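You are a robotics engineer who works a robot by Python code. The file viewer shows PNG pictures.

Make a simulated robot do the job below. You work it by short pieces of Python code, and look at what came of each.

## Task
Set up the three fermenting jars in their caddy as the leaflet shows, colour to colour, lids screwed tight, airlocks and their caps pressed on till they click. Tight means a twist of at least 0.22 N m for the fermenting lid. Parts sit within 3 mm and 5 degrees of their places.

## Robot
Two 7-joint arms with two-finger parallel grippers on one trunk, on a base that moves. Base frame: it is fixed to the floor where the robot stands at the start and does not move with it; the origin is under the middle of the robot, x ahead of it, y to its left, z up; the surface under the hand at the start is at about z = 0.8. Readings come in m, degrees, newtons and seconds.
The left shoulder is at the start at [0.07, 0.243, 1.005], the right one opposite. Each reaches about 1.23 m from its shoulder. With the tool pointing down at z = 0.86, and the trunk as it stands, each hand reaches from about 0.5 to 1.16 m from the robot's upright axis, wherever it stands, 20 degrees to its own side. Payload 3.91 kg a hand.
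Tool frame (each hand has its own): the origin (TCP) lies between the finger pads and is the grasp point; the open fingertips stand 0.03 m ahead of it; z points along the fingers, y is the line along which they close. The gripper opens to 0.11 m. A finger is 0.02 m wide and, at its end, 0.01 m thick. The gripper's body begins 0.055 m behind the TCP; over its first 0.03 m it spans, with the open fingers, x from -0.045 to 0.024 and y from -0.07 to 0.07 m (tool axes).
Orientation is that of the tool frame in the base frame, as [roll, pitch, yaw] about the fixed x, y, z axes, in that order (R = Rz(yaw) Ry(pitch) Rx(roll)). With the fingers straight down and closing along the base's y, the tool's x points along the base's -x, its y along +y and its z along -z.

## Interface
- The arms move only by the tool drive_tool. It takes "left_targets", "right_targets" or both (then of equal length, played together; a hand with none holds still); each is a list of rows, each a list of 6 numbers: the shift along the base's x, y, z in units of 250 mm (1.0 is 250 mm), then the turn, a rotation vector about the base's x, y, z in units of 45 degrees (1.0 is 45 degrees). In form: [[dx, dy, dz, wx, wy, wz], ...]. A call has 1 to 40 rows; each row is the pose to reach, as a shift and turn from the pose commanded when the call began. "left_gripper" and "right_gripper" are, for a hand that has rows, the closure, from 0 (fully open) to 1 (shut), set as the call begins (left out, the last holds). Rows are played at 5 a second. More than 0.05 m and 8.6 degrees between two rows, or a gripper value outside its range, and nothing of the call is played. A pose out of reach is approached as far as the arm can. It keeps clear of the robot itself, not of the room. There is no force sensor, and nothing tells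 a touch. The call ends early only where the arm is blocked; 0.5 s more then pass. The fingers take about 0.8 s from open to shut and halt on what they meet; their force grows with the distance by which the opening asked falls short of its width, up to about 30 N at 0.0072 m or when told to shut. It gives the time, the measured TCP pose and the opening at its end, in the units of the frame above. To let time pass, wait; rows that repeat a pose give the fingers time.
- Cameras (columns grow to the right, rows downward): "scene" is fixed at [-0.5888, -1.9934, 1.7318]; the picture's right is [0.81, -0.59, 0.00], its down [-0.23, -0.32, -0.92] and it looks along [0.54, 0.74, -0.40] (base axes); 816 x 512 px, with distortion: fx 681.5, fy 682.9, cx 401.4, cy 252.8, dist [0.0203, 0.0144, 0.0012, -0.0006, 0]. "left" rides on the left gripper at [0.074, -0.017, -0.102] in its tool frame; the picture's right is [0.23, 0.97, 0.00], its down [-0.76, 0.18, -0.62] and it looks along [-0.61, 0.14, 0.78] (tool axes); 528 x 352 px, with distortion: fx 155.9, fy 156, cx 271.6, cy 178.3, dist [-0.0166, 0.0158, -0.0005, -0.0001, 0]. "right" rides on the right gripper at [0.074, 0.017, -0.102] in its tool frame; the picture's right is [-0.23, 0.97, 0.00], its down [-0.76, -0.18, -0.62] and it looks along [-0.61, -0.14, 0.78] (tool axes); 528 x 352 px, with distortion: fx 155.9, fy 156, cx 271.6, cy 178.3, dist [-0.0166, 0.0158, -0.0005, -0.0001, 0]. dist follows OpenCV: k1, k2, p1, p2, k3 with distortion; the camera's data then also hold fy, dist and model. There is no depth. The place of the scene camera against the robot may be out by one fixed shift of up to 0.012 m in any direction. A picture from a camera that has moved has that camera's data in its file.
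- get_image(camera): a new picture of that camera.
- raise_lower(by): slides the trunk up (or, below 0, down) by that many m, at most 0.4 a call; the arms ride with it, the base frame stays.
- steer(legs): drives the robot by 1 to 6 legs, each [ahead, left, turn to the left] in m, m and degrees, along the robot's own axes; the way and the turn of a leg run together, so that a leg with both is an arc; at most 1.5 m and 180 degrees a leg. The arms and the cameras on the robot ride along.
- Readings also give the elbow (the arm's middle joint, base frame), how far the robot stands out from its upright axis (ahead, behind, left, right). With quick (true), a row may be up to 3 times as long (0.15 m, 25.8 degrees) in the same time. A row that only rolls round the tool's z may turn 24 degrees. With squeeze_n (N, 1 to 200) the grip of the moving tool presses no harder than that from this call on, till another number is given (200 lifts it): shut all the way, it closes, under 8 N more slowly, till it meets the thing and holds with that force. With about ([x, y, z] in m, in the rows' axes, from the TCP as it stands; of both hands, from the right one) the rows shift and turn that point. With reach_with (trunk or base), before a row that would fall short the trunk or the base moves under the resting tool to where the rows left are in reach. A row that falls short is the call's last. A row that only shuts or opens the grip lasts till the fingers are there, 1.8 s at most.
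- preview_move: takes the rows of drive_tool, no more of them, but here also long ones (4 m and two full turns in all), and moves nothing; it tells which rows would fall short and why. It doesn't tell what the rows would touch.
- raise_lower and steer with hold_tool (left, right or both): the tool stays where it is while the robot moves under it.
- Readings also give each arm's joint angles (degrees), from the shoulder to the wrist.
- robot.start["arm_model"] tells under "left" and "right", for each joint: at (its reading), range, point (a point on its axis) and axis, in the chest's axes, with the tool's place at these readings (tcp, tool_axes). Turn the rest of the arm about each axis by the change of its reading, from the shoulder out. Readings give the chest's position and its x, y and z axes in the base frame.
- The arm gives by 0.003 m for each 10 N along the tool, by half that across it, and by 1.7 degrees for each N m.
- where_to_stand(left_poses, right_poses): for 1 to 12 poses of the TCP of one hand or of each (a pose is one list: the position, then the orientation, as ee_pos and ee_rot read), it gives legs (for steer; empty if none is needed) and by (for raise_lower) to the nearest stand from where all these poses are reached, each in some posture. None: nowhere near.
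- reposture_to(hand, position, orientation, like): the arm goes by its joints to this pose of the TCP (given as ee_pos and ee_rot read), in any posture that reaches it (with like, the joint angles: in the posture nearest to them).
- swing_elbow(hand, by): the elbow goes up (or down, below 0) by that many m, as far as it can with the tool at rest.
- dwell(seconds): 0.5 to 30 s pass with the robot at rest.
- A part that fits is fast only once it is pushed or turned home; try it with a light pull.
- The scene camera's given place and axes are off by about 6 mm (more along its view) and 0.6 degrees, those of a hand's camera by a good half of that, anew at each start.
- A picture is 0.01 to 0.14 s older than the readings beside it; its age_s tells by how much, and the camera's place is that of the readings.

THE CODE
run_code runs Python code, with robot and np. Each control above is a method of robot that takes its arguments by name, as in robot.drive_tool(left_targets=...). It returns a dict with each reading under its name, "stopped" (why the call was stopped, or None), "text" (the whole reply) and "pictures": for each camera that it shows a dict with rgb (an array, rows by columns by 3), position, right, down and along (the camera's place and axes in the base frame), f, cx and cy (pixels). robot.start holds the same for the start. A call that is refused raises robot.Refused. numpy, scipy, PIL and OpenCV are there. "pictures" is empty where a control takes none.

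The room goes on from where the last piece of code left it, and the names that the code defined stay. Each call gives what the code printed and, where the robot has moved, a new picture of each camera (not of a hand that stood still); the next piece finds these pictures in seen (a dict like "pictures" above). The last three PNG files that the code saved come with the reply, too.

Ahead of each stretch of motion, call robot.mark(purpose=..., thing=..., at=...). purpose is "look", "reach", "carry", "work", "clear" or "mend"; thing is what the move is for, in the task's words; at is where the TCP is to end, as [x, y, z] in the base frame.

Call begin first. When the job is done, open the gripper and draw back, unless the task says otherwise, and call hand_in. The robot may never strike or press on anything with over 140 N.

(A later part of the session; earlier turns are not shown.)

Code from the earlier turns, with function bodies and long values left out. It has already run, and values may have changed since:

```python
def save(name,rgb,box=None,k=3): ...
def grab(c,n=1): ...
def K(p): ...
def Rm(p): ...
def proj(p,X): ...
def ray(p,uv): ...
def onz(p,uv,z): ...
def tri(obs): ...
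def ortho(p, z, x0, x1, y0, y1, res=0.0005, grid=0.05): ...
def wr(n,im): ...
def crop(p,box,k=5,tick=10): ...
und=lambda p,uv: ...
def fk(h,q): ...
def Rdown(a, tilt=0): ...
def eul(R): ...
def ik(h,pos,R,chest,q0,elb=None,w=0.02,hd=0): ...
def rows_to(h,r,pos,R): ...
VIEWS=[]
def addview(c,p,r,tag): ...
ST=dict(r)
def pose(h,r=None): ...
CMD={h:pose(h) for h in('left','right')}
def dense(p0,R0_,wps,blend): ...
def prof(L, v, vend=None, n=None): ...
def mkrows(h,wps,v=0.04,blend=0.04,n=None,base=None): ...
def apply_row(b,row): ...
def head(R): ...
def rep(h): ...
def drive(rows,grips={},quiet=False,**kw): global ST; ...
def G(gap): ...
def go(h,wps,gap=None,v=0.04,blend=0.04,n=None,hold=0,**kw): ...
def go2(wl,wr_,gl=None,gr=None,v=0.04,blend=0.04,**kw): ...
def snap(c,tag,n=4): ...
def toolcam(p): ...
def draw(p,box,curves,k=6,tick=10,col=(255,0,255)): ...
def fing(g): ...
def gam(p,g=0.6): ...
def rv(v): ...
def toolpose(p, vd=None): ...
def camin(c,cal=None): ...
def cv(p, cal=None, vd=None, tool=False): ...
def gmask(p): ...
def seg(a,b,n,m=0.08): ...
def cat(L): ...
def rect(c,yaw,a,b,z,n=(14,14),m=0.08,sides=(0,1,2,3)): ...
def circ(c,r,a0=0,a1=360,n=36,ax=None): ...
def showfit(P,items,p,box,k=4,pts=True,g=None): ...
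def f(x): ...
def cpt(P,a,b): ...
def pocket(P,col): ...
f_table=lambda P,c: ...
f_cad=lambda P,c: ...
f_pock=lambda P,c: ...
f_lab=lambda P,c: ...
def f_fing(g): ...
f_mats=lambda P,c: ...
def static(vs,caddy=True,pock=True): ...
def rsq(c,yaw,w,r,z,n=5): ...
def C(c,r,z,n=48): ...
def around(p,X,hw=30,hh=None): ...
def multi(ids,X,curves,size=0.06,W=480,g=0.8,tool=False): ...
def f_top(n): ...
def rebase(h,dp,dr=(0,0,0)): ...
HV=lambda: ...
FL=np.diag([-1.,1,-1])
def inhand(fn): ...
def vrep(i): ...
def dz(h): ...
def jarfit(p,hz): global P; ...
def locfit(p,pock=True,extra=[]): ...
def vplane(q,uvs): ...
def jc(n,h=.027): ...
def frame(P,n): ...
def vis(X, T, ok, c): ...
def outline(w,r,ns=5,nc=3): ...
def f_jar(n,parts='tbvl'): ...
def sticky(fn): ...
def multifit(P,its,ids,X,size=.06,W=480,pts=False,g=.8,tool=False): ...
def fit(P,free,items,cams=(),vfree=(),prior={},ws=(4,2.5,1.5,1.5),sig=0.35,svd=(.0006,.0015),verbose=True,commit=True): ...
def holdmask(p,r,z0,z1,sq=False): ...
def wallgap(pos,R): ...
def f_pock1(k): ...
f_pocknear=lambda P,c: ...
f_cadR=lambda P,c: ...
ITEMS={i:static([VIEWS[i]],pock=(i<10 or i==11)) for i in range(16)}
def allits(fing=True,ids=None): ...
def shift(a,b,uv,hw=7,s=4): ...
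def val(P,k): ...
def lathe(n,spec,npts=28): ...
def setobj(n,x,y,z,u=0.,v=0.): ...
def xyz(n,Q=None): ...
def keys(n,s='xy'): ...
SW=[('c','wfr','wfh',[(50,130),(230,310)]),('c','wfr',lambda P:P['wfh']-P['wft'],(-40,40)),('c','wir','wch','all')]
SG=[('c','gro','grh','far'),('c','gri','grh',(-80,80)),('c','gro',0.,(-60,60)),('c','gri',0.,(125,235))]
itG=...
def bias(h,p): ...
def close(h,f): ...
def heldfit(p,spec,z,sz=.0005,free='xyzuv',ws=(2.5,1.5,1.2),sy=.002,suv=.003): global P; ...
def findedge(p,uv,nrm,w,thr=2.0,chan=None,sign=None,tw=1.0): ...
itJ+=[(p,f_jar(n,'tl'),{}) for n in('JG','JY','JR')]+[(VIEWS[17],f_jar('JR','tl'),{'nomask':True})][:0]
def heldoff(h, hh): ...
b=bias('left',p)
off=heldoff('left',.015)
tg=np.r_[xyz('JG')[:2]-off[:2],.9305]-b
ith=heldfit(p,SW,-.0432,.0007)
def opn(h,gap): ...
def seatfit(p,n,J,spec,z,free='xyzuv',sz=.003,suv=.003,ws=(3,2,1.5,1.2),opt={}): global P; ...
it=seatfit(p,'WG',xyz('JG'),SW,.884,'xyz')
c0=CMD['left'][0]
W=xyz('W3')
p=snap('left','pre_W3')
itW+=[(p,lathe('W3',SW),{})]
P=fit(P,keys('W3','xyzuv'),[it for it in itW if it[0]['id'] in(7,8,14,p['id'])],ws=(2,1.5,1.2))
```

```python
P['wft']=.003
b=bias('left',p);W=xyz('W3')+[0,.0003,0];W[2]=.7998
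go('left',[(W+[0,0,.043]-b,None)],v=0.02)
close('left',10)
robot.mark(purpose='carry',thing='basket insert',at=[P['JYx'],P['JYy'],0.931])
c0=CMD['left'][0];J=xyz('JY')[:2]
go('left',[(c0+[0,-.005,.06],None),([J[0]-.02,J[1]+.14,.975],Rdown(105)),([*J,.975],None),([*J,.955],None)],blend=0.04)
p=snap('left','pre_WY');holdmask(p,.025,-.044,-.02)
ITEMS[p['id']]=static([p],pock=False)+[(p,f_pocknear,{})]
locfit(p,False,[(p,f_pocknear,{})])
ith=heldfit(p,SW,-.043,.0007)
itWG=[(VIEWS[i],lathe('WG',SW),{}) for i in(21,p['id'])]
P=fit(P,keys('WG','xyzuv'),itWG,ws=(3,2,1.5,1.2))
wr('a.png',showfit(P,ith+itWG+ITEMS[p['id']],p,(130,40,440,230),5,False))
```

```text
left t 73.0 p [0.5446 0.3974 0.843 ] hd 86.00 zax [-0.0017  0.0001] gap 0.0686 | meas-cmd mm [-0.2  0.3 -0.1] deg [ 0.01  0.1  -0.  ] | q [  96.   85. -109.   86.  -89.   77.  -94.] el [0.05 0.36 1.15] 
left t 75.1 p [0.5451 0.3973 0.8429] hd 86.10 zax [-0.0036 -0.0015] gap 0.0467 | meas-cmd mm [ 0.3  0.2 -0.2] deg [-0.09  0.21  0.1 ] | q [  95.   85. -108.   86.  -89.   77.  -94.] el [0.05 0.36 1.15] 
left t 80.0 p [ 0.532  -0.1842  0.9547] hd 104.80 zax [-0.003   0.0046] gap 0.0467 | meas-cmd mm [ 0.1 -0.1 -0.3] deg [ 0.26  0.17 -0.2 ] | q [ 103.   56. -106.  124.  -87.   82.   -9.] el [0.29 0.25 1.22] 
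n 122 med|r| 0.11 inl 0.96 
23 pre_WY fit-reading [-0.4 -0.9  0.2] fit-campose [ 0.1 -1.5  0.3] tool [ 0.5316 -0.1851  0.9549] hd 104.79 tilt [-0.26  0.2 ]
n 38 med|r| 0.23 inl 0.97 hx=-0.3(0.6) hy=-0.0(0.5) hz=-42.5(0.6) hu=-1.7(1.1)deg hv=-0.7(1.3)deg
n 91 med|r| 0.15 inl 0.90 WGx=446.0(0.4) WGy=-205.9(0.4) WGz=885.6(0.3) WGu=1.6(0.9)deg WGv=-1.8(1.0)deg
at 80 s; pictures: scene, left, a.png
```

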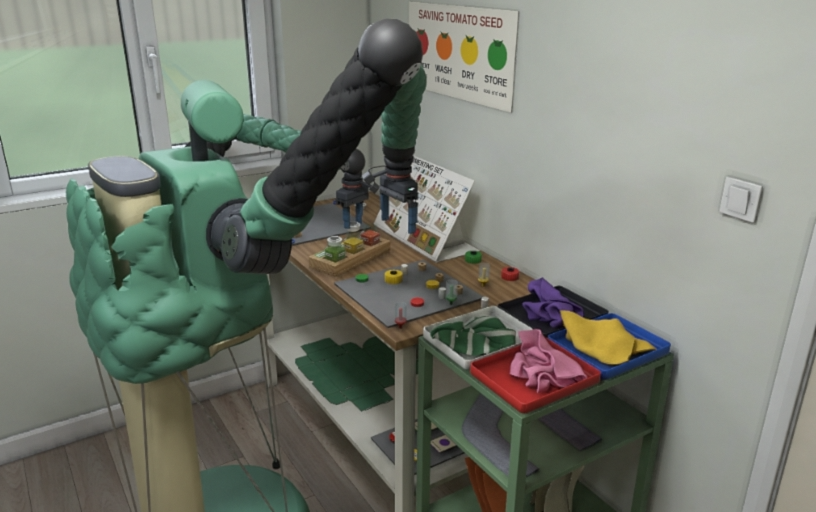

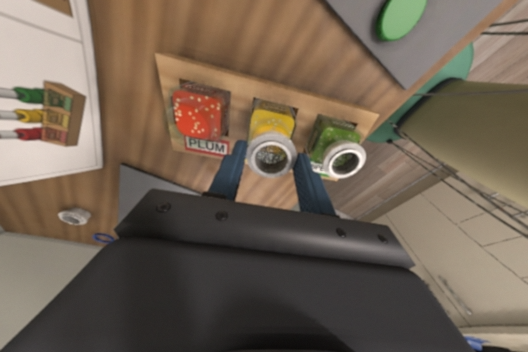

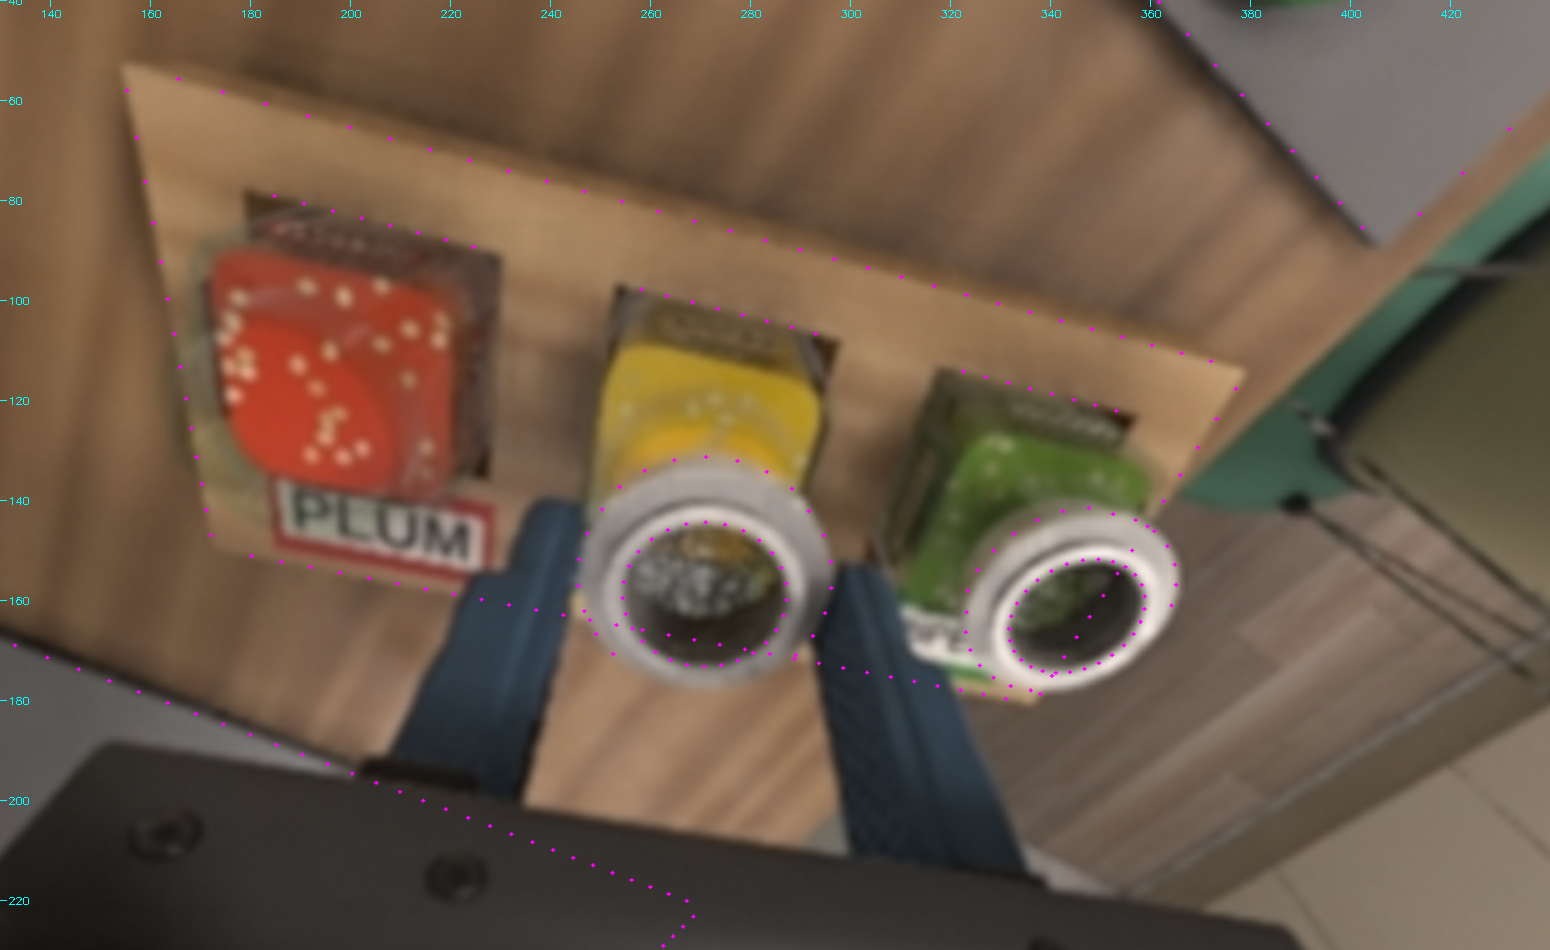

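```python
def put_basket(p,Jn,tag):
    b=bias('left',p);off=heldoff('left',.015)
    tg=np.r_[xyz(Jn)[:2]-off[:2],.9303]-b;print('corr',tg-CMD['left'][0])
    go('left',[(tg+[0,0,.017],None),(tg,None)],v=0.009)
    p=snap('left','in_'+tag);holdmask(p,.025,-.044,-.02);locfit(p,False)
    heldfit(p,SW,-.043,.0007)
    assert P['hz']<-.0405 and abs(P['hu'])<.009 and dz('left')<3
    robot.mark(purpose='clear',thing='basket insert',at=list(CMD['left'][0]+[0,0,.04]))
    opn('left',.068)
    p=snap('left','rel_'+tag);locfit(p,False)
    it=seatfit(p,tag,xyz(Jn),SW,.8855,'xyz');return p,it
p,itWY=put_basket(p,'JY','WY');pr=p
c0=CMD['left'][0];W=xyz('W2');W[2]=P['zt']
robot.mark(purpose='reach',thing='basket insert',at=list(W+[0,0,.043]))
go('left',[(c0+[0,0,.035],None),([.64,.12,.96],Rdown(95)),(W+[0,0,.125],Rdown(86)),(W+[0,0,.08],None)],blend=0.04)
p=snap('left','pre_W2');ITEMS[p['id']]=static([p],caddy=False);locfit(p)
itW+=[(p,lathe('W2',SW),{})]
P=fit(P,keys('W2','xy'),[(p,lathe('W2',SW),{})],ws=(3,2,1.5,1.2))
wr('a.png',np.hstack([multifit(P,itWY,[pr['id']],xyz('WY')+[0,0,.015],.06,700),multifit(P,itW,[p['id']],xyz('W2')+[0,0,.015],.06,700)]))
```

```text
corr [ 0.      0.0016 -0.0246]
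left t 81.3 p [ 0.5326 -0.1825  0.9301] hd 104.80 zax [-0.0026  0.0029] gap 0.0467 | meas-cmd mm [ 0.6  0.  -0.3] deg [ 0.17  0.15 -0.2 ] | q [ 101.   56. -107.  124.  -89.   81.   -9.] el [0.29 0.25 1.21] 
n 92 med|r| 0.08 inl 0.93 
24 in_WY fit-reading [-0.8 -0.7  0.8] fit-campose [-0.6  0.2 -0.6] tool [ 0.5318 -0.1832  0.9309] hd 104.79 tilt [-0.26  0.13]
n 39 med|r| 0.32 inl 0.69 hx=0.1(0.7) hy=0.0(0.5) hz=-42.6(0.6) hu=-1.7(1.3)deg hv=-0.4(1.4)deg
n 98 med|r| 0.08 inl 0.93 
25 rel_WY fit-reading [-0.7  1.  -0.5] fit-campose [ 0.2 -1.1 -0.2] tool [ 0.5315 -0.1824  0.9303] hd 104.79 tilt [-0.37  0.09]
n 49 med|r| 0.29 inl 0.88 WYx=532.4(0.2) WYy=-184.1(0.4) WYz=886.7(0.7)
left t 86.6 p [0.8373 0.2457 0.8797] hd 86.00 zax [-0.0036 -0.0015] gap 0.068 | meas-cmd mm [-0.5  1.1 -0.6] deg [-0.09  0.21 -0.  ] | q [  92.   51. -105.   54.  -81.   80.  -92.] el [0.34 0.22 1.16] 
n 36 med|r| 0.08 inl 1.00 
26 pre_W2 fit-reading [-1.4 -0.5  0.1] fit-campose [-0.  -0.2  0.3] tool [0.8359 0.2452 0.8798] hd 86.09 tilt [-0.23 -0.08]
n 49 med|r| 0.27 inl 0.96 W2x=838.0(0.2) W2y=246.0(0.2)
at 87 s; pictures: scene, left, a.png
```

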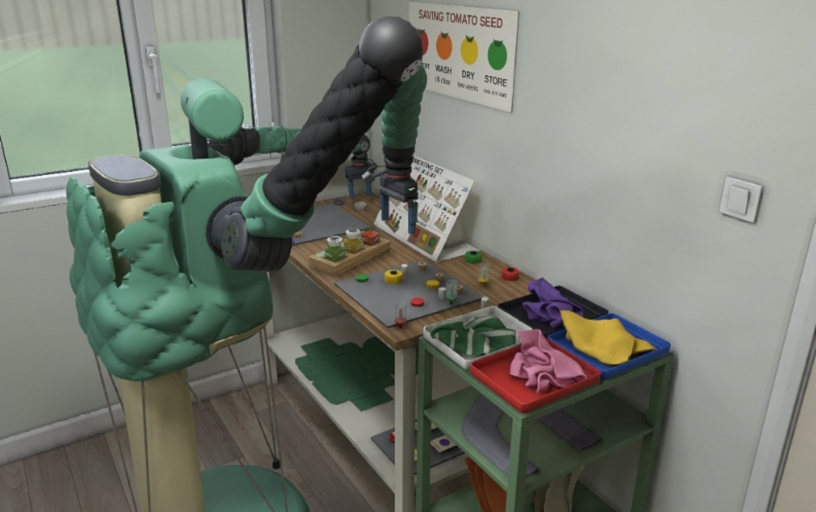

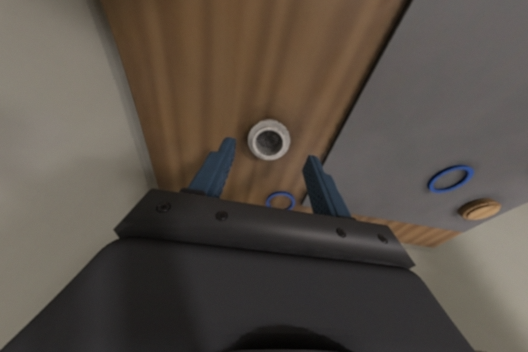

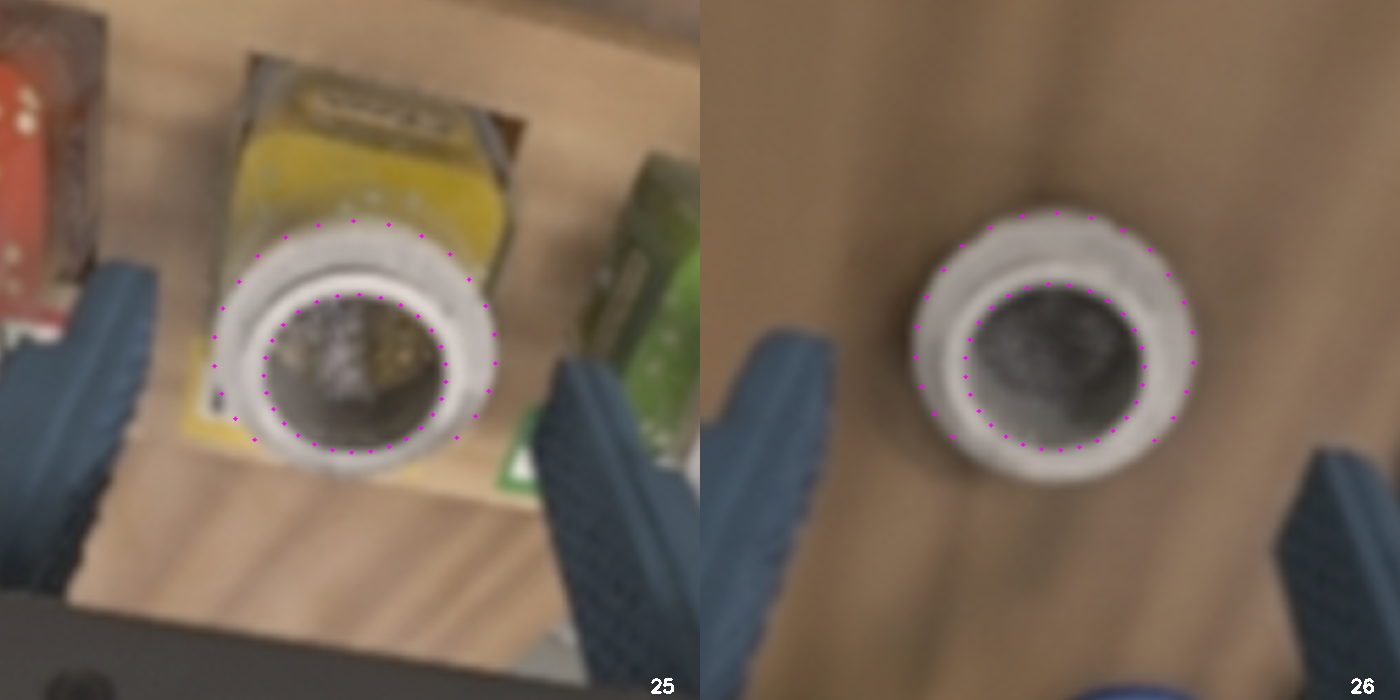

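```python
b=bias('left',p);W=xyz('W2');W[2]=.7998
go('left',[(W+[0,0,.043]-b,None)],v=0.02)
close('left',10)
robot.mark(purpose='carry',thing='basket insert',at=[P['JRx'],P['JRy'],0.931])
c0=CMD['left'][0];J=xyz('JR')[:2]
go('left',[(c0+[0,0,.05],None),([.65,.13,.96],Rdown(98)),([*J,.978],Rdown(105)),([*J,.955],None)],blend=0.05)
p=snap('left','pre_WR');holdmask(p,.025,-.044,-.02)
ITEMS[p['id']]=static([p],pock=False)+[(p,f_pocknear,{})]
locfit(p,False,[(p,f_pocknear,{})])
ith=heldfit(p,SW,-.043,.0007)
itJ+=[(VIEWS[i],f_jar('JR','tl'),{}) for i in(23,24,p['id'])]
P=fit(P,keys('JR','xyz')+['JR_yaw'],[it for it in itJ],ws=(2,1.5))
itWY=[(VIEWS[i],lathe('WY',SW),{}) for i in(25,p['id'])]
P=fit(P,keys('WY','xyz'),itWY,ws=(3,2,1.5,1.2))
wr('a.png',showfit(P,ith+itWY+ITEMS[p['id']],p,(130,40,440,230),5,False))
```

```text
left t 87.7 p [0.8386 0.2459 0.8434] hd 86.30 zax [-0.0037 -0.0033] gap 0.068 | meas-cmd mm [-1.3  0.5  0.1] deg [-0.19  0.21  0.3 ] | q [  89.   50. -105.   53.  -81.   77.  -93.] el [0.34 0.22 1.15] 
left t 89.6 p [0.8387 0.2461 0.8435] hd 85.70 zax [-0.0016  0.0019] gap 0.0466 | meas-cmd mm [-1.2  0.7  0.2] deg [ 0.11  0.09 -0.3 ] | q [  90.   50. -105.   53.  -81.   77.  -93.] el [0.34 0.22 1.15] 
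left t 94.2 p [ 0.6159 -0.1598  0.9557] hd 104.80 zax [-0.0021  0.0012] gap 0.0466 | meas-cmd mm [0.3 1.1 0.7] deg [ 0.07  0.12 -0.2 ] | q [ 102.   54. -105.  113.  -86.   82.  -17.] el [0.31 0.23 1.22] 
n 114 med|r| 0.13 inl 0.94 
27 pre_WR fit-reading [-0.5 -1.  -0.5] fit-campose [ 0.1 -0.2 -0.3] tool [ 0.6154 -0.1608  0.9552] hd 104.83 tilt [-0.16  0.1 ]
n 38 med|r| 0.23 inl 0.89 hx=1.0(0.6) hy=-0.1(0.5) hz=-42.5(0.6) hu=-1.5(1.1)deg hv=-0.4(1.2)deg
n 450 med|r| 0.20 inl 0.86 JRx=615.8(0.2) JRy=-160.8(0.2) JRz=811.7(0.3) JR_yaw=15.48(0.47)
n 96 med|r| 0.27 inl 0.83 WYx=532.3(0.2) WYy=-183.7(0.2) WYz=886.0(0.3)
at 94 s; pictures: scene, left, a.png
```

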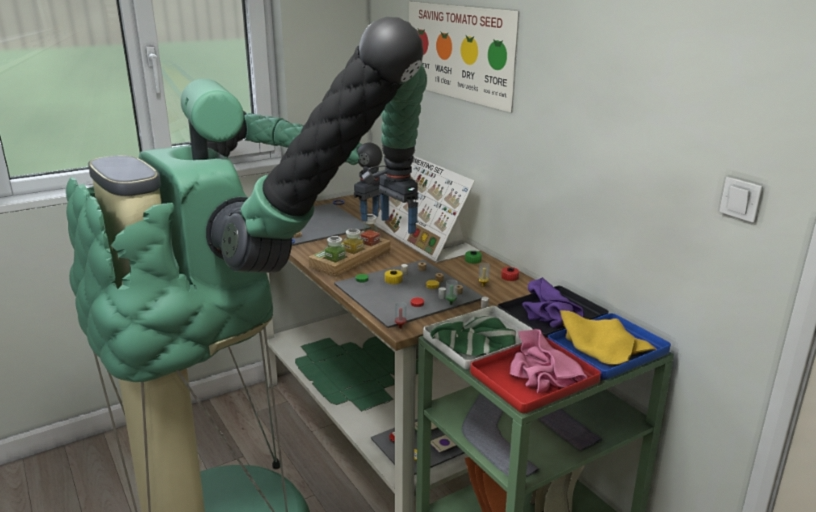

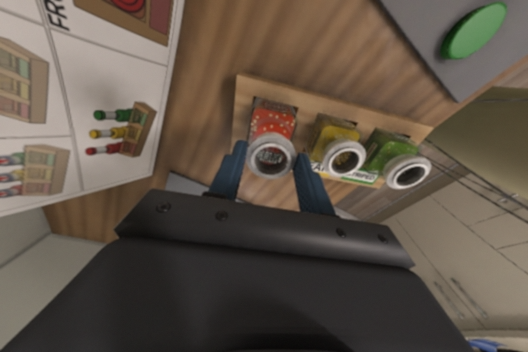

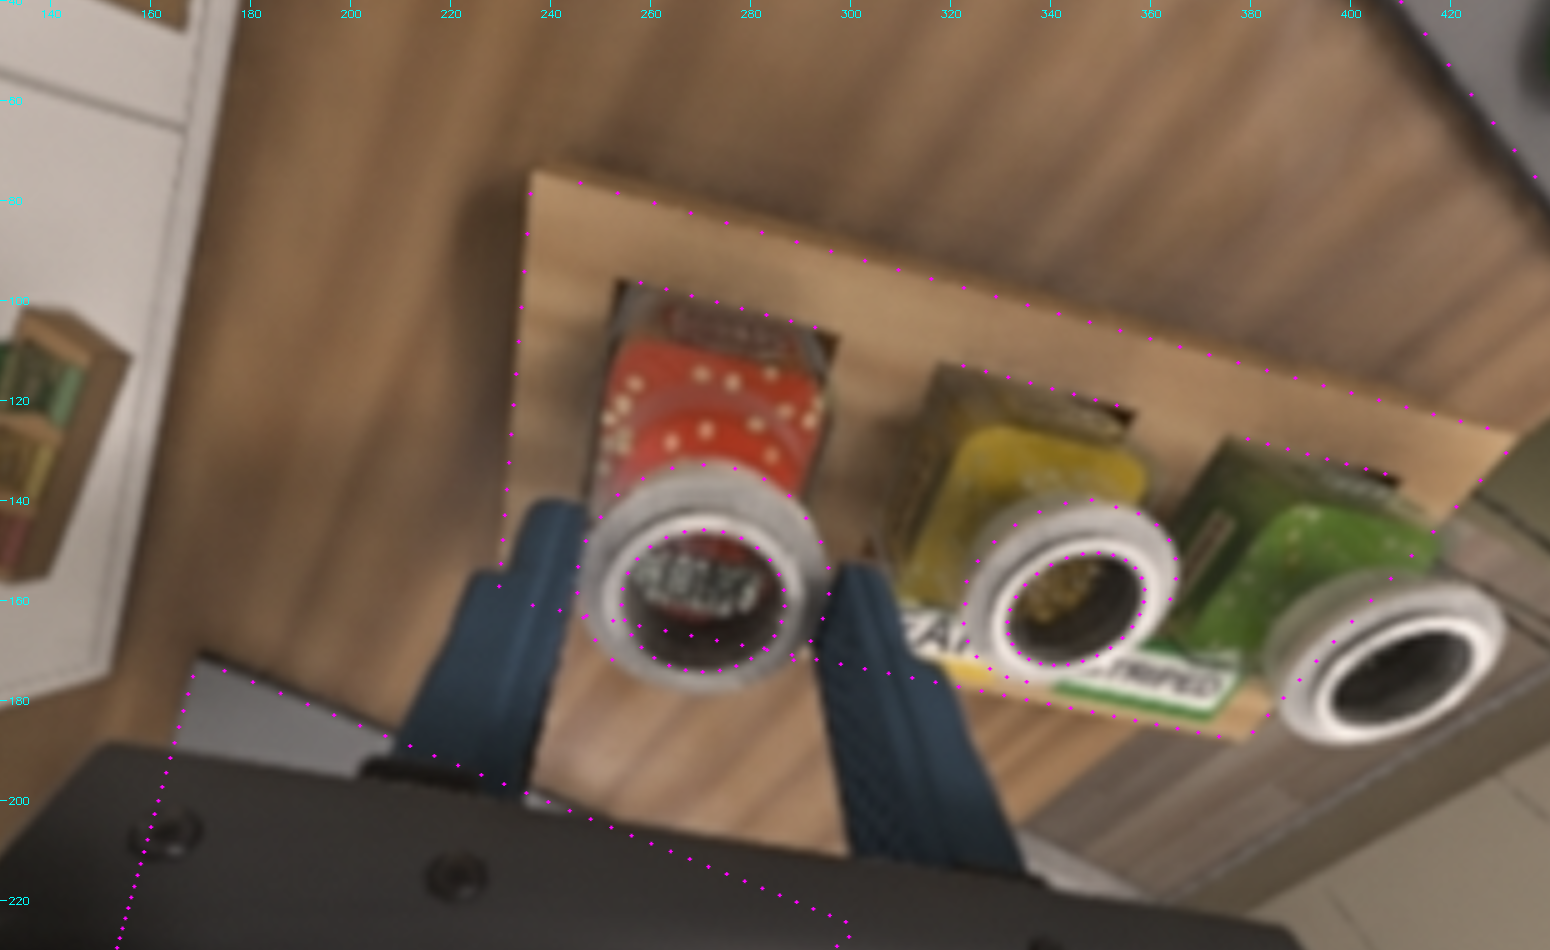

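```python
p,itWR=put_basket(p,'JR','WR');pr=p
P['G2z']=P['zm'];c0=CMD['left'][0];W=xyz('G2')
robot.mark(purpose='reach',thing='sealing ring',at=list(W+[0,0,.0305]))
go('left',[(c0+[0,0,.035],None),([.59,.05,.955],Rdown(102)),(W+[0,0,.105],Rdown(100)),(W+[0,0,.062],None)],blend=0.04)
p=snap('left','pre_G2');ITEMS[p['id']]=static([p],caddy=False);locfit(p)
itG+=[(VIEWS[i],lathe('G2',SG),{}) for i in(18,26,p['id'])]+[(VIEWS[18],lathe('G1',SG),{}),(VIEWS[18],lathe('G3',SG),{}),(VIEWS[22],lathe('G3',SG),{}),(VIEWS[26],lathe('G3',SG),{}),(p,lathe('G3',SG),{}),(p,lathe('G1',SG),{})]
P=fit(P,keys('G1','xyz')+keys('G2','xy')+keys('G3','xyz')+['gro','gri','grh'],itG,ws=(2,1.5,1.2))
wr('a.png',np.hstack([multifit(P,itWR,[pr['id']],xyz('WR')+[0,0,.015],.06,700),multifit(P,itG,[p['id']],xyz('G2'),.06,700)]))
```

```text
corr [ 0.0003 -0.0007 -0.0249]
left t 95.6 p [ 0.6163 -0.1614  0.9317] hd 104.80 zax [-0.0021  0.0012] gap 0.0466 | meas-cmd mm [0.4 0.2 1.6] deg [ 0.07  0.12 -0.2 ] | q [ 101.   53. -107.  113.  -87.   80.  -17.] el [0.32 0.23 1.21] 
n 86 med|r| 0.13 inl 0.92 
28 in_WR fit-reading [-0.3  0.  -1.7] fit-campose [ 0.  -0.1  0.2] tool [ 0.616  -0.1614  0.93  ] hd 104.79 tilt [-0.18  0.12]
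n 38 med|r| 0.21 inl 0.92 hx=1.3(0.6) hy=-0.1(0.5) hz=-42.6(0.6) hu=-1.7(1.1)deg hv=-0.4(1.2)deg
n 88 med|r| 0.12 inl 0.91 
29 rel_WR fit-reading [-0.9  1.2 -0.4] fit-campose [-0.5 -0.   0.1] tool [ 0.6156 -0.1608  0.9305] hd 104.80 tilt [-0.23  0.09]
n 49 med|r| 0.24 inl 0.88 WRx=616.1(0.2) WRy=-161.6(0.4) WRz=887.9(0.7)
left t 99.7 p [0.5756 0.2644 0.8681] hd 100.20 zax [ 0.0006 -0.0034] gap 0.0677 | meas-cmd mm [-0.4 -0.4 -1.4] deg [-0.2  -0.04  0.2 ] | q [  97.   81. -107.   96.  -90.   79.  -65.] el [0.09 0.35 1.16] 
n 36 med|r| 0.11 inl 1.00 
30 pre_G2 fit-reading [-0.1  0.3  1. ] fit-campose [-1.3  0.1 -1.4] tool [0.5755 0.2647 0.8691] hd 100.21 tilt [ 0.01 -0.09]
n 1053 med|r| 0.30 inl 0.81 G1x=415.8(0.1) G1y=72.2(0.1) G1z=807.7(0.1) G2x=576.4(0.1) G2y=264.9(0.1) G3x=801.5(0.2) G3y=358.7(0.3) G3z=798.7(0.3) gro=23.8(0.1) gri=19.5(0.1) grh=5.7(0.1)
at 100 s; pictures: scene, left, a.png
```

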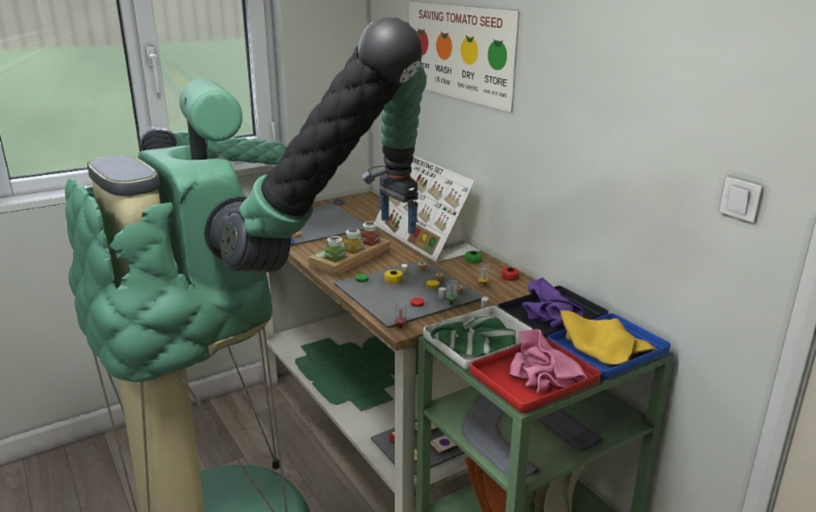

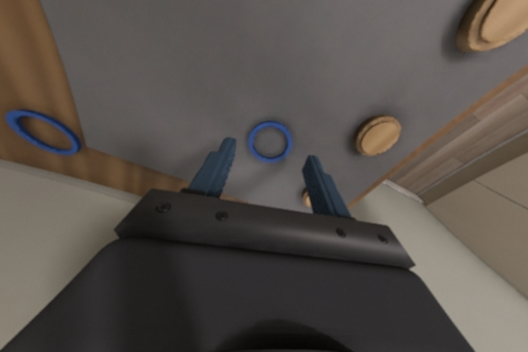

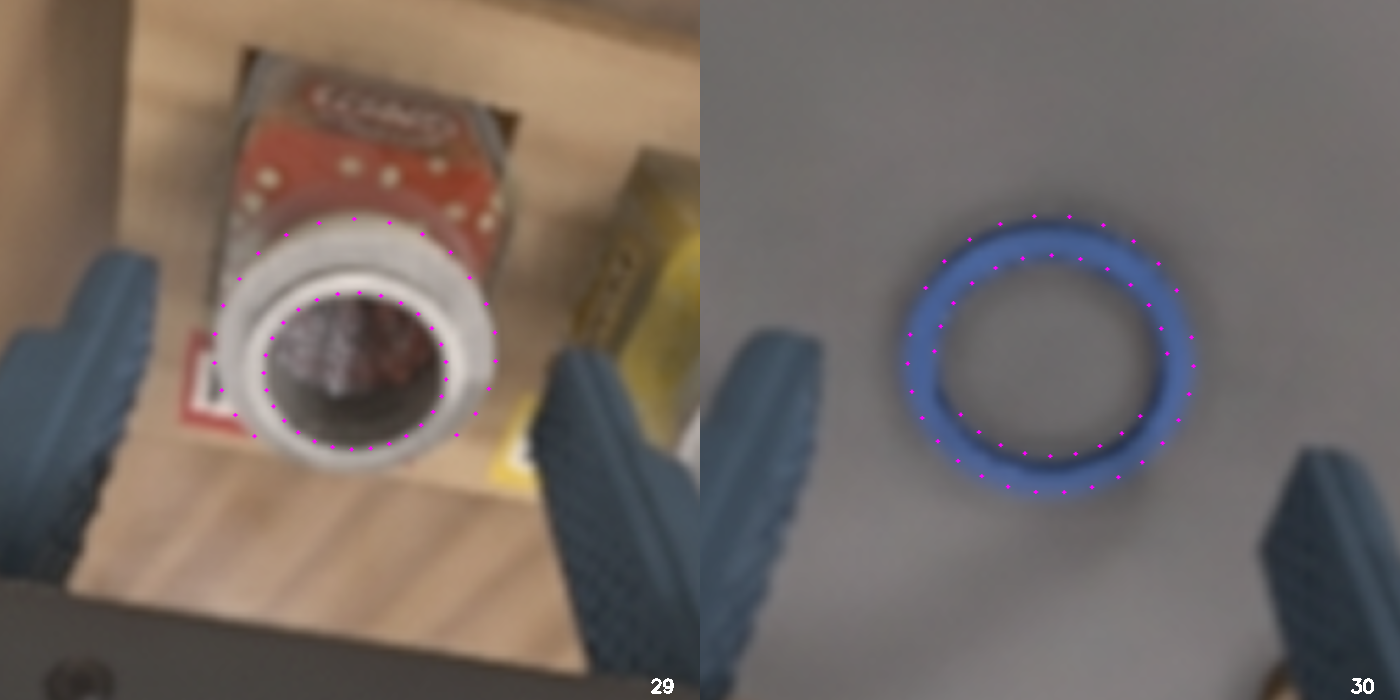

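```python
blue=lambda a:a[...,2]-a[...,0]
SG2=[('c','gro','grh','all'),('c','gri','grh','all')];OG={'chan':blue,'thr':3}
P['grh']=.005;P['G1z']=P['zm'];P['G3z']=.7998
itG=[(VIEWS[i],lathe('G1',SG2),OG) for i in(6,9,10,11,12,18)]+[(VIEWS[i],lathe('G2',SG2),OG) for i in(3,7,8,14,15,18,26,30)]+[(VIEWS[i],lathe('G3',SG2),OG) for i in(3,14,18,22,26,30)]
P=fit(P,keys('G1','xyz')+keys('G2','xy')+keys('G3','xyz')+['gro','gri','grh'],itG,ws=(2,1.5,1.2))
wr('a.png',np.hstack([multifit(P,itG,[30,15],xyz('G2'),.04,500),multifit(P,itG,[30],xyz('G3'),.04,500)]))
```

```text
n 892 med|r| 0.37 inl 0.71 G1x=415.9(0.1) G1y=72.0(0.1) G1z=807.1(0.2) G2x=576.5(0.1) G2y=264.8(0.1) G3x=801.7(0.2) G3y=358.7(0.3) G3z=798.4(0.3) gro=24.0(0.1) gri=19.1(0.1) grh=5.7(0.1)
at 100 s; pictures: a.png
```

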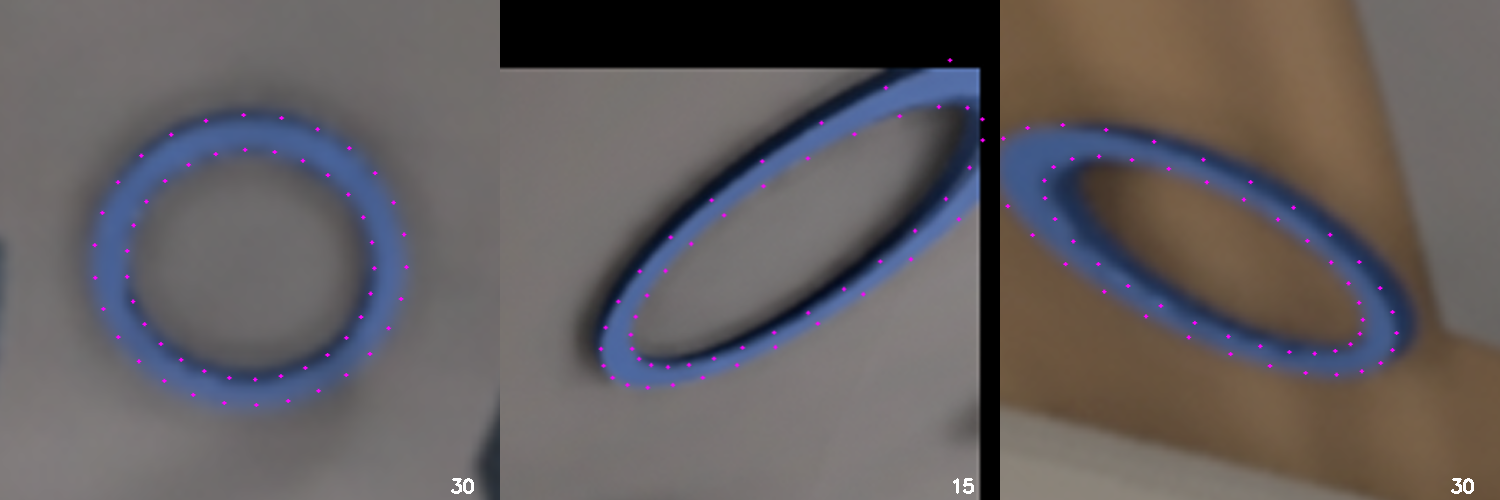

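```python
def pick_ring(p,W):
    b=bias('left',p)
    go('left',[(W+[0,0,.0308]-b,None)],v=0.016)
    close('left',10)
    assert .044<ST['left_finger_gap']<.050
def over_ring(Wn,tag):
    global P
    p=snap('left','pre_'+tag);holdmask(p,.025,-.032,-.024)
    ITEMS[p['id']]=static([p],pock=False)+[(p,f_pocknear,{})]
    locfit(p,False,[(p,f_pocknear,{})])
    setobj('h',0,0,-.0308);it=[(p,inhand(lathe('h',SG2)),dict(OG,tool=True))]
    P=fit(P,keys('h','xyzuv'),it,ws=(2.5,1.5,1.2),prior={'hz':(-.0308,.0005),'hy':(0,.002),'hu':(0,.003),'hv':(0,.003)})
    return p,it
pick_ring(p,xyz('G2'))
robot.mark(purpose='carry',thing='sealing ring',at=[P['WGx'],P['WGy'],0.935])
c0=CMD['left'][0];J=np.array([.4465,-.2067])
go('left',[(c0+[0,0,.06],None),([J[0]-.01,J[1]+.13,.972],Rdown(105)),([*J,.972],None),([*J,.952],None)],blend=0.04)
p,ith=over_ring('WG','GG')
itWG=[(VIEWS[i],lathe('WG',SW),{}) for i in(21,23,24,25,27,29)];P.update(WGu=0.,WGv=0.)
itWY=[(VIEWS[i],lathe('WY',SW),{}) for i in(25,27,28,29,p['id'])];itWR=[(VIEWS[i],lathe('WR',SW),{}) for i in(29,p['id'])]
P=fit(P,keys('WG','xyzuv')+keys('WY','xyzuv')+keys('WR','xyzuv')+['wch','wft','wfr','wir'],itWG+itWY+itWR,ws=(2.5,1.5,1.2))
wr('a.png',showfit(P,ith+itWY+itWR+[(p,lathe('WG',SW),{})],p,(0,40,330,210),5,False))
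```

```text
left t 100.9 p [0.5768 0.2657 0.838 ] hd 99.70 zax [ 0.0009 -0.0052] gap 0.0677 | meas-cmd mm [-0.1  0.7 -0.7] deg [-0.3  -0.05 -0.3 ] | q [  97.   80. -111.   96.  -90.   76.  -66.] el [0.09 0.35 1.16] 
left t 102.8 p [0.577  0.2659 0.8382] hd 99.80 zax [-0.0028 -0.004 ] gap 0.047 | meas-cmd mm [ 0.1  0.9 -0.5] deg [-0.23  0.16 -0.2 ] | q [  97.   80. -111.   96.  -90.   76.  -66.] el [0.09 0.35 1.16] 
left t 106.7 p [ 0.4458 -0.2075  0.9526] hd 104.70 zax [-0.0021  0.0012] gap 0.047 | meas-cmd mm [-0.7 -0.8  0.6] deg [ 0.07  0.12 -0.3 ] | q [ 103.   58. -106.  135.  -88.   82.    1.] el [0.28 0.26 1.22] 
n 148 med|r| 0.12 inl 0.97 
31 pre_GG fit-reading [-0.1 -0.3 -0.4] fit-campose [-0.2 -0.6  0.1] tool [ 0.4457 -0.2078  0.9522] hd 104.75 tilt [-0.17  0.14]
n 37 med|r| 0.27 inl 0.76 hx=0.5(0.3) hy=0.3(0.3) hz=-30.7(0.5) hu=-2.0(0.9)deg hv=-0.1(1.2)deg
n 594 med|r| 0.12 inl 0.93 WGx=446.5(0.2) WGy=-206.4(0.1) WGz=885.3(0.2) WGu=-0.6(0.4)deg WGv=0.1(0.4)deg WYx=532.1(0.2) WYy=-183.4(0.2) WYz=885.4(0.2) WYu=-0.4(0.4)deg WYv=-0.1(0.5)deg WRx=617.0(0.3) WRy=-160.9(0.3) WRz=887.3(0.2) WRu=-3.4(0.7)deg WRv=-1.0(0.8)deg wch=22.5(0.2) wft=-0.2(0.3) wfr=23.9(0.1) wir=15.5(0.1)
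at 107 s; pictures: scene, left, a.png
```

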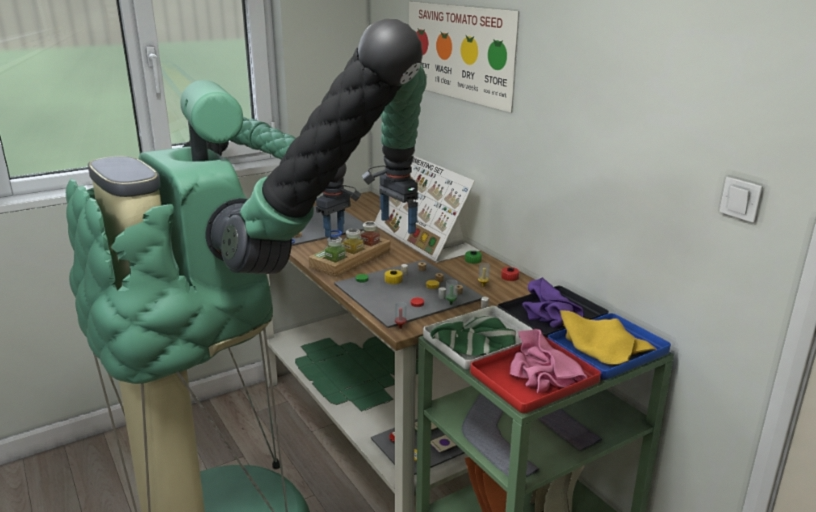

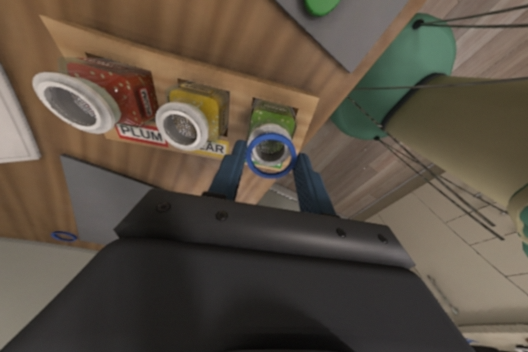

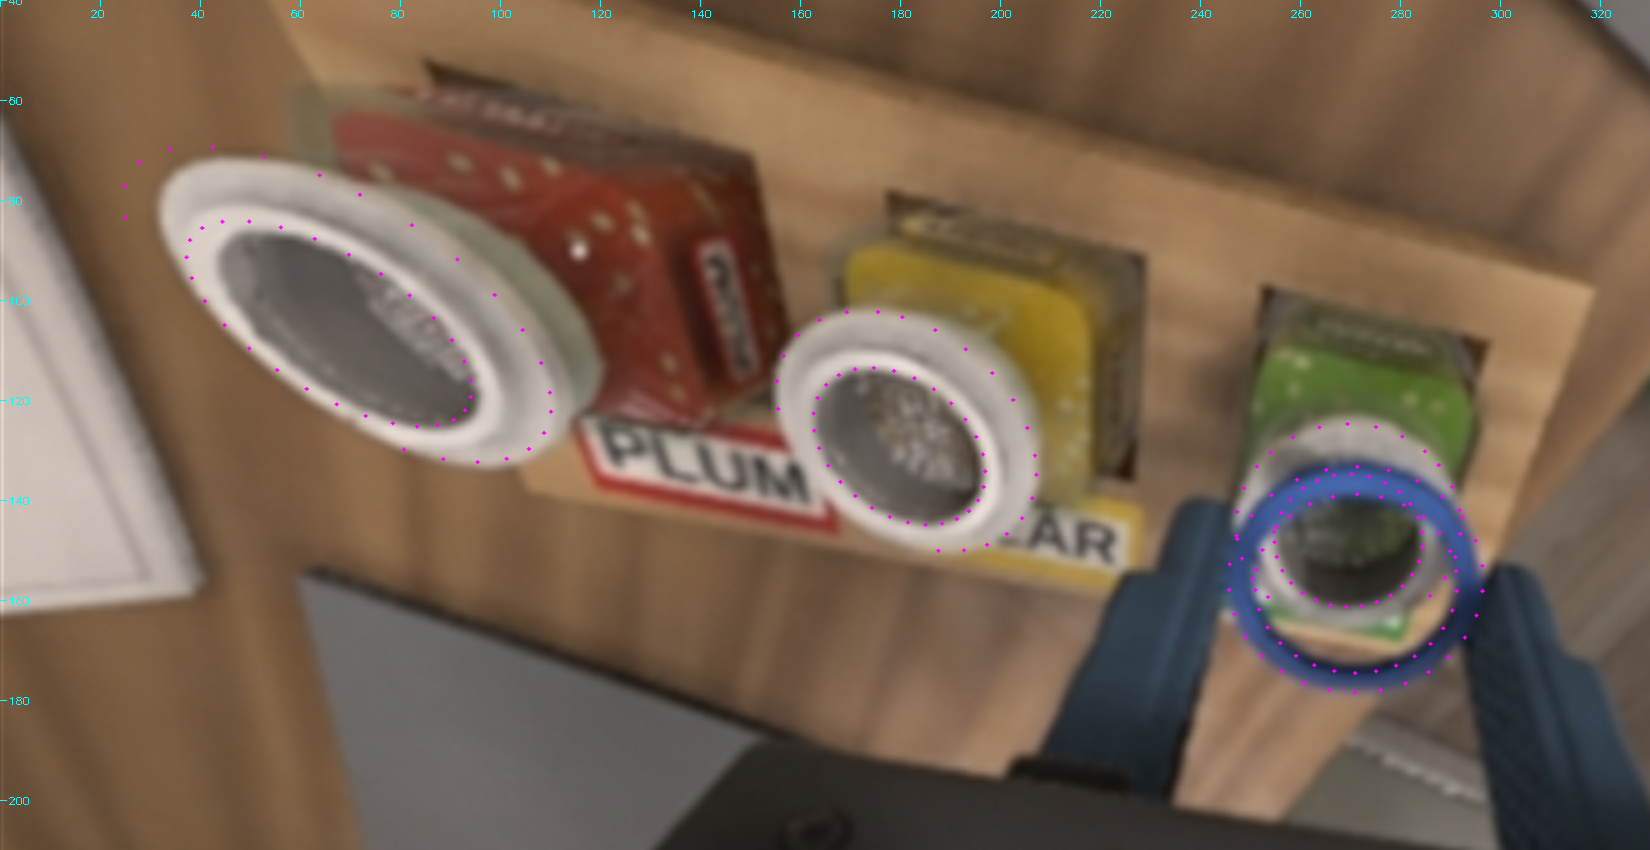

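```python
P['wft']=0.0
setobj('WR',.616,-.1608,.8853)
P=fit(P,keys('WR','xyzuv'),itWR,ws=(2.5,1.5,1.2))
P['wcr']=.0185
SC=[('c','wcr','wch',(-70,70))]
itc=[(VIEWS[i],lathe('WG',SC),{}) for i in(21,23,27)]+[(VIEWS[i],lathe('WY',SC),{}) for i in(25,27,31)]+[(VIEWS[i],lathe('WR',SC),{}) for i in(29,31)]
P=fit(P,['wcr'],itc,ws=(1.5,1.2))
itWG+=[(p,lathe('WG',[('c','wfr','wfh',(-50,50)),('c','wir','wch',(70,290))]),{'nomask':True})]
P=fit(P,keys('WG','xyz')+keys('WY','xyz')+keys('WR','xyz'),itWG+itWY+itWR,ws=(1.5,1.2))
for n in('WG','WY','WR'): P[n+'u']=P[n+'v']=0.
P=fit(P,keys('WG','xyz')+keys('WY','xyz')+keys('WR','xyz'),itWG+itWY+itWR,ws=(1.5,1.2))
wr('a.png',np.hstack([multifit(P,itWR+itc,[31],xyz('WR')+[0,0,.02],.04,700),multifit(P,itWG+ith,[31],xyz('WG')+[0,0,.03],.04,700)]))
```

```text
n 95 med|r| 0.12 inl 0.95 WRx=615.1(0.2) WRy=-160.0(0.2) WRz=885.4(0.1) WRu=0.6(0.4)deg WRv=-0.4(0.5)deg
n 88 med|r| 0.13 inl 1.00 wcr=18.3(0.1)
n 629 med|r| 0.11 inl 0.96 WGx=446.5(0.1) WGy=-206.4(0.1) WGz=885.3(0.1) WYx=532.0(0.1) WYy=-183.4(0.1) WYz=885.4(0.1) WRx=615.1(0.1) WRy=-160.0(0.1) WRz=885.4(0.1)
n 629 med|r| 0.12 inl 0.95 WGx=446.3(0.1) WGy=-206.3(0.1) WGz=885.3(0.1) WYx=531.9(0.1) WYy=-183.4(0.1) WYz=885.4(0.1) WRx=615.3(0.1) WRy=-160.1(0.1) WRz=885.3(0.1)
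at 107 s; pictures: a.png
```

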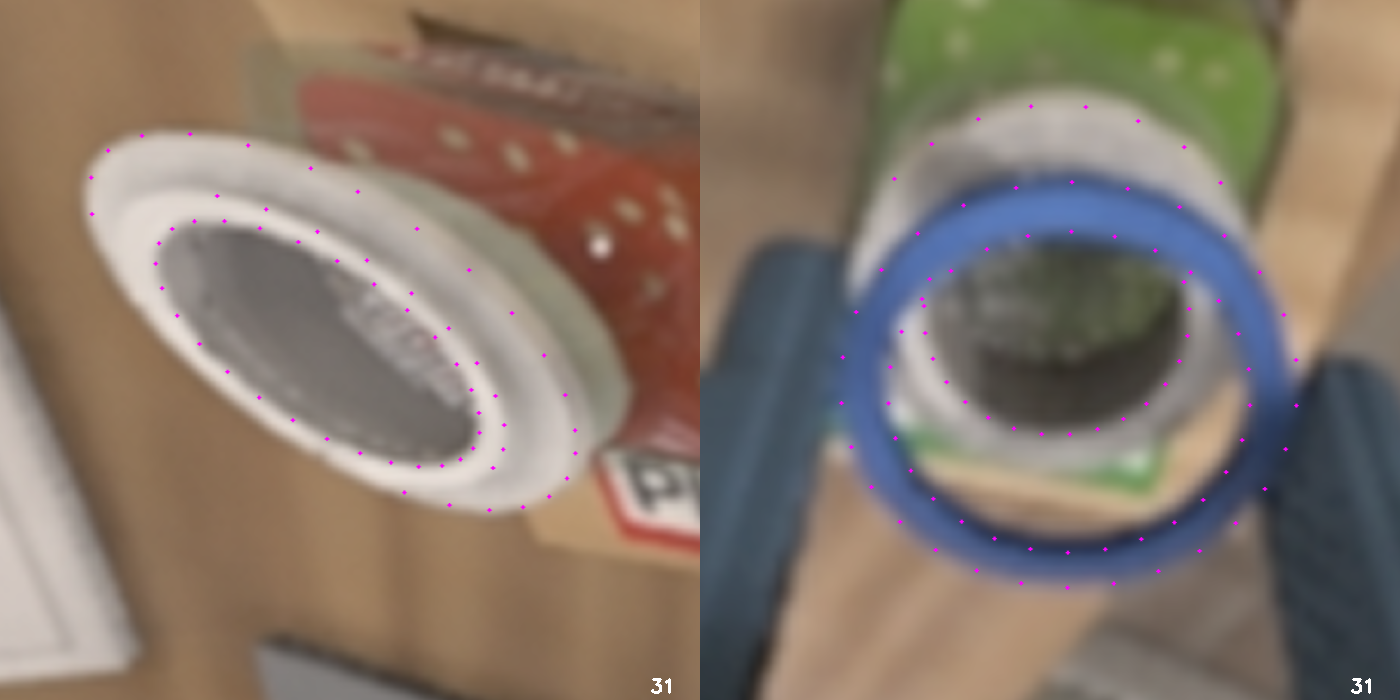

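```python
def ringheld(p):
    global P
    setobj('h',0,0,-.0308);it=[(p,inhand(lathe('h',SG2)),dict(OG,tool=True))]
    P=fit(P,keys('h','xyzuv'),it,ws=(2.5,1.5,1.2),prior={'hz':(-.0308,.0005),'hy':(0,.002),'hu':(0,.005),'hv':(0,.003)});return it
def lower_ring(p,Wn,tag):
    b=bias('left',p);P['hy']*=.5;off=heldoff('left',.004)
    tg=np.r_[xyz(Wn)[:2]-off[:2],.9345]-b;print('corr',tg-CMD['left'][0])
    go('left',[(tg+[0,0,.008],None),(tg,None)],v=0.006)
    p=snap('left','in_'+tag);holdmask(p,.025,-.032,-.024);t,R=locfit(p,False,[(p,f_pocknear,{})])
    it=ringheld(p);print('ring centre',t+heldoff('left',.004),'basket',xyz(Wn));return p,it
p,ith=lower_ring(p,'WG','GG')
wr('a.png',multifit(P,ith,[p['id']],[0,0,.028],.04,700,tool=True))
```

```text
corr [ 0.0008  0.0012 -0.0177]
left t 108.0 p [ 0.4466 -0.2054  0.9335] hd 104.70 zax [-0.0038  0.0008] gap 0.047 | meas-cmd mm [-0.7  0.1 -0.8] deg [ 0.05  0.22 -0.3 ] | q [ 102.   58. -106.  135.  -90.   81.    0.] el [0.28 0.26 1.21] 
n 145 med|r| 0.14 inl 0.94 
32 in_GG fit-reading [ 0.2 -0.3  1. ] fit-campose [-0.1  0.2  0.4] tool [ 0.4468 -0.2057  0.9345] hd 104.72 tilt [-0.18  0.07]
n 39 med|r| 0.18 inl 0.82 hx=1.0(0.3) hy=0.2(0.2) hz=-30.8(0.5) hu=-0.9(0.9)deg hv=-0.0(1.2)deg
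ring centre [ 0.4463 -0.2049  0.9077] basket [ 0.4463 -0.2063  0.8853]
at 108 s; pictures: scene, left, a.png
```

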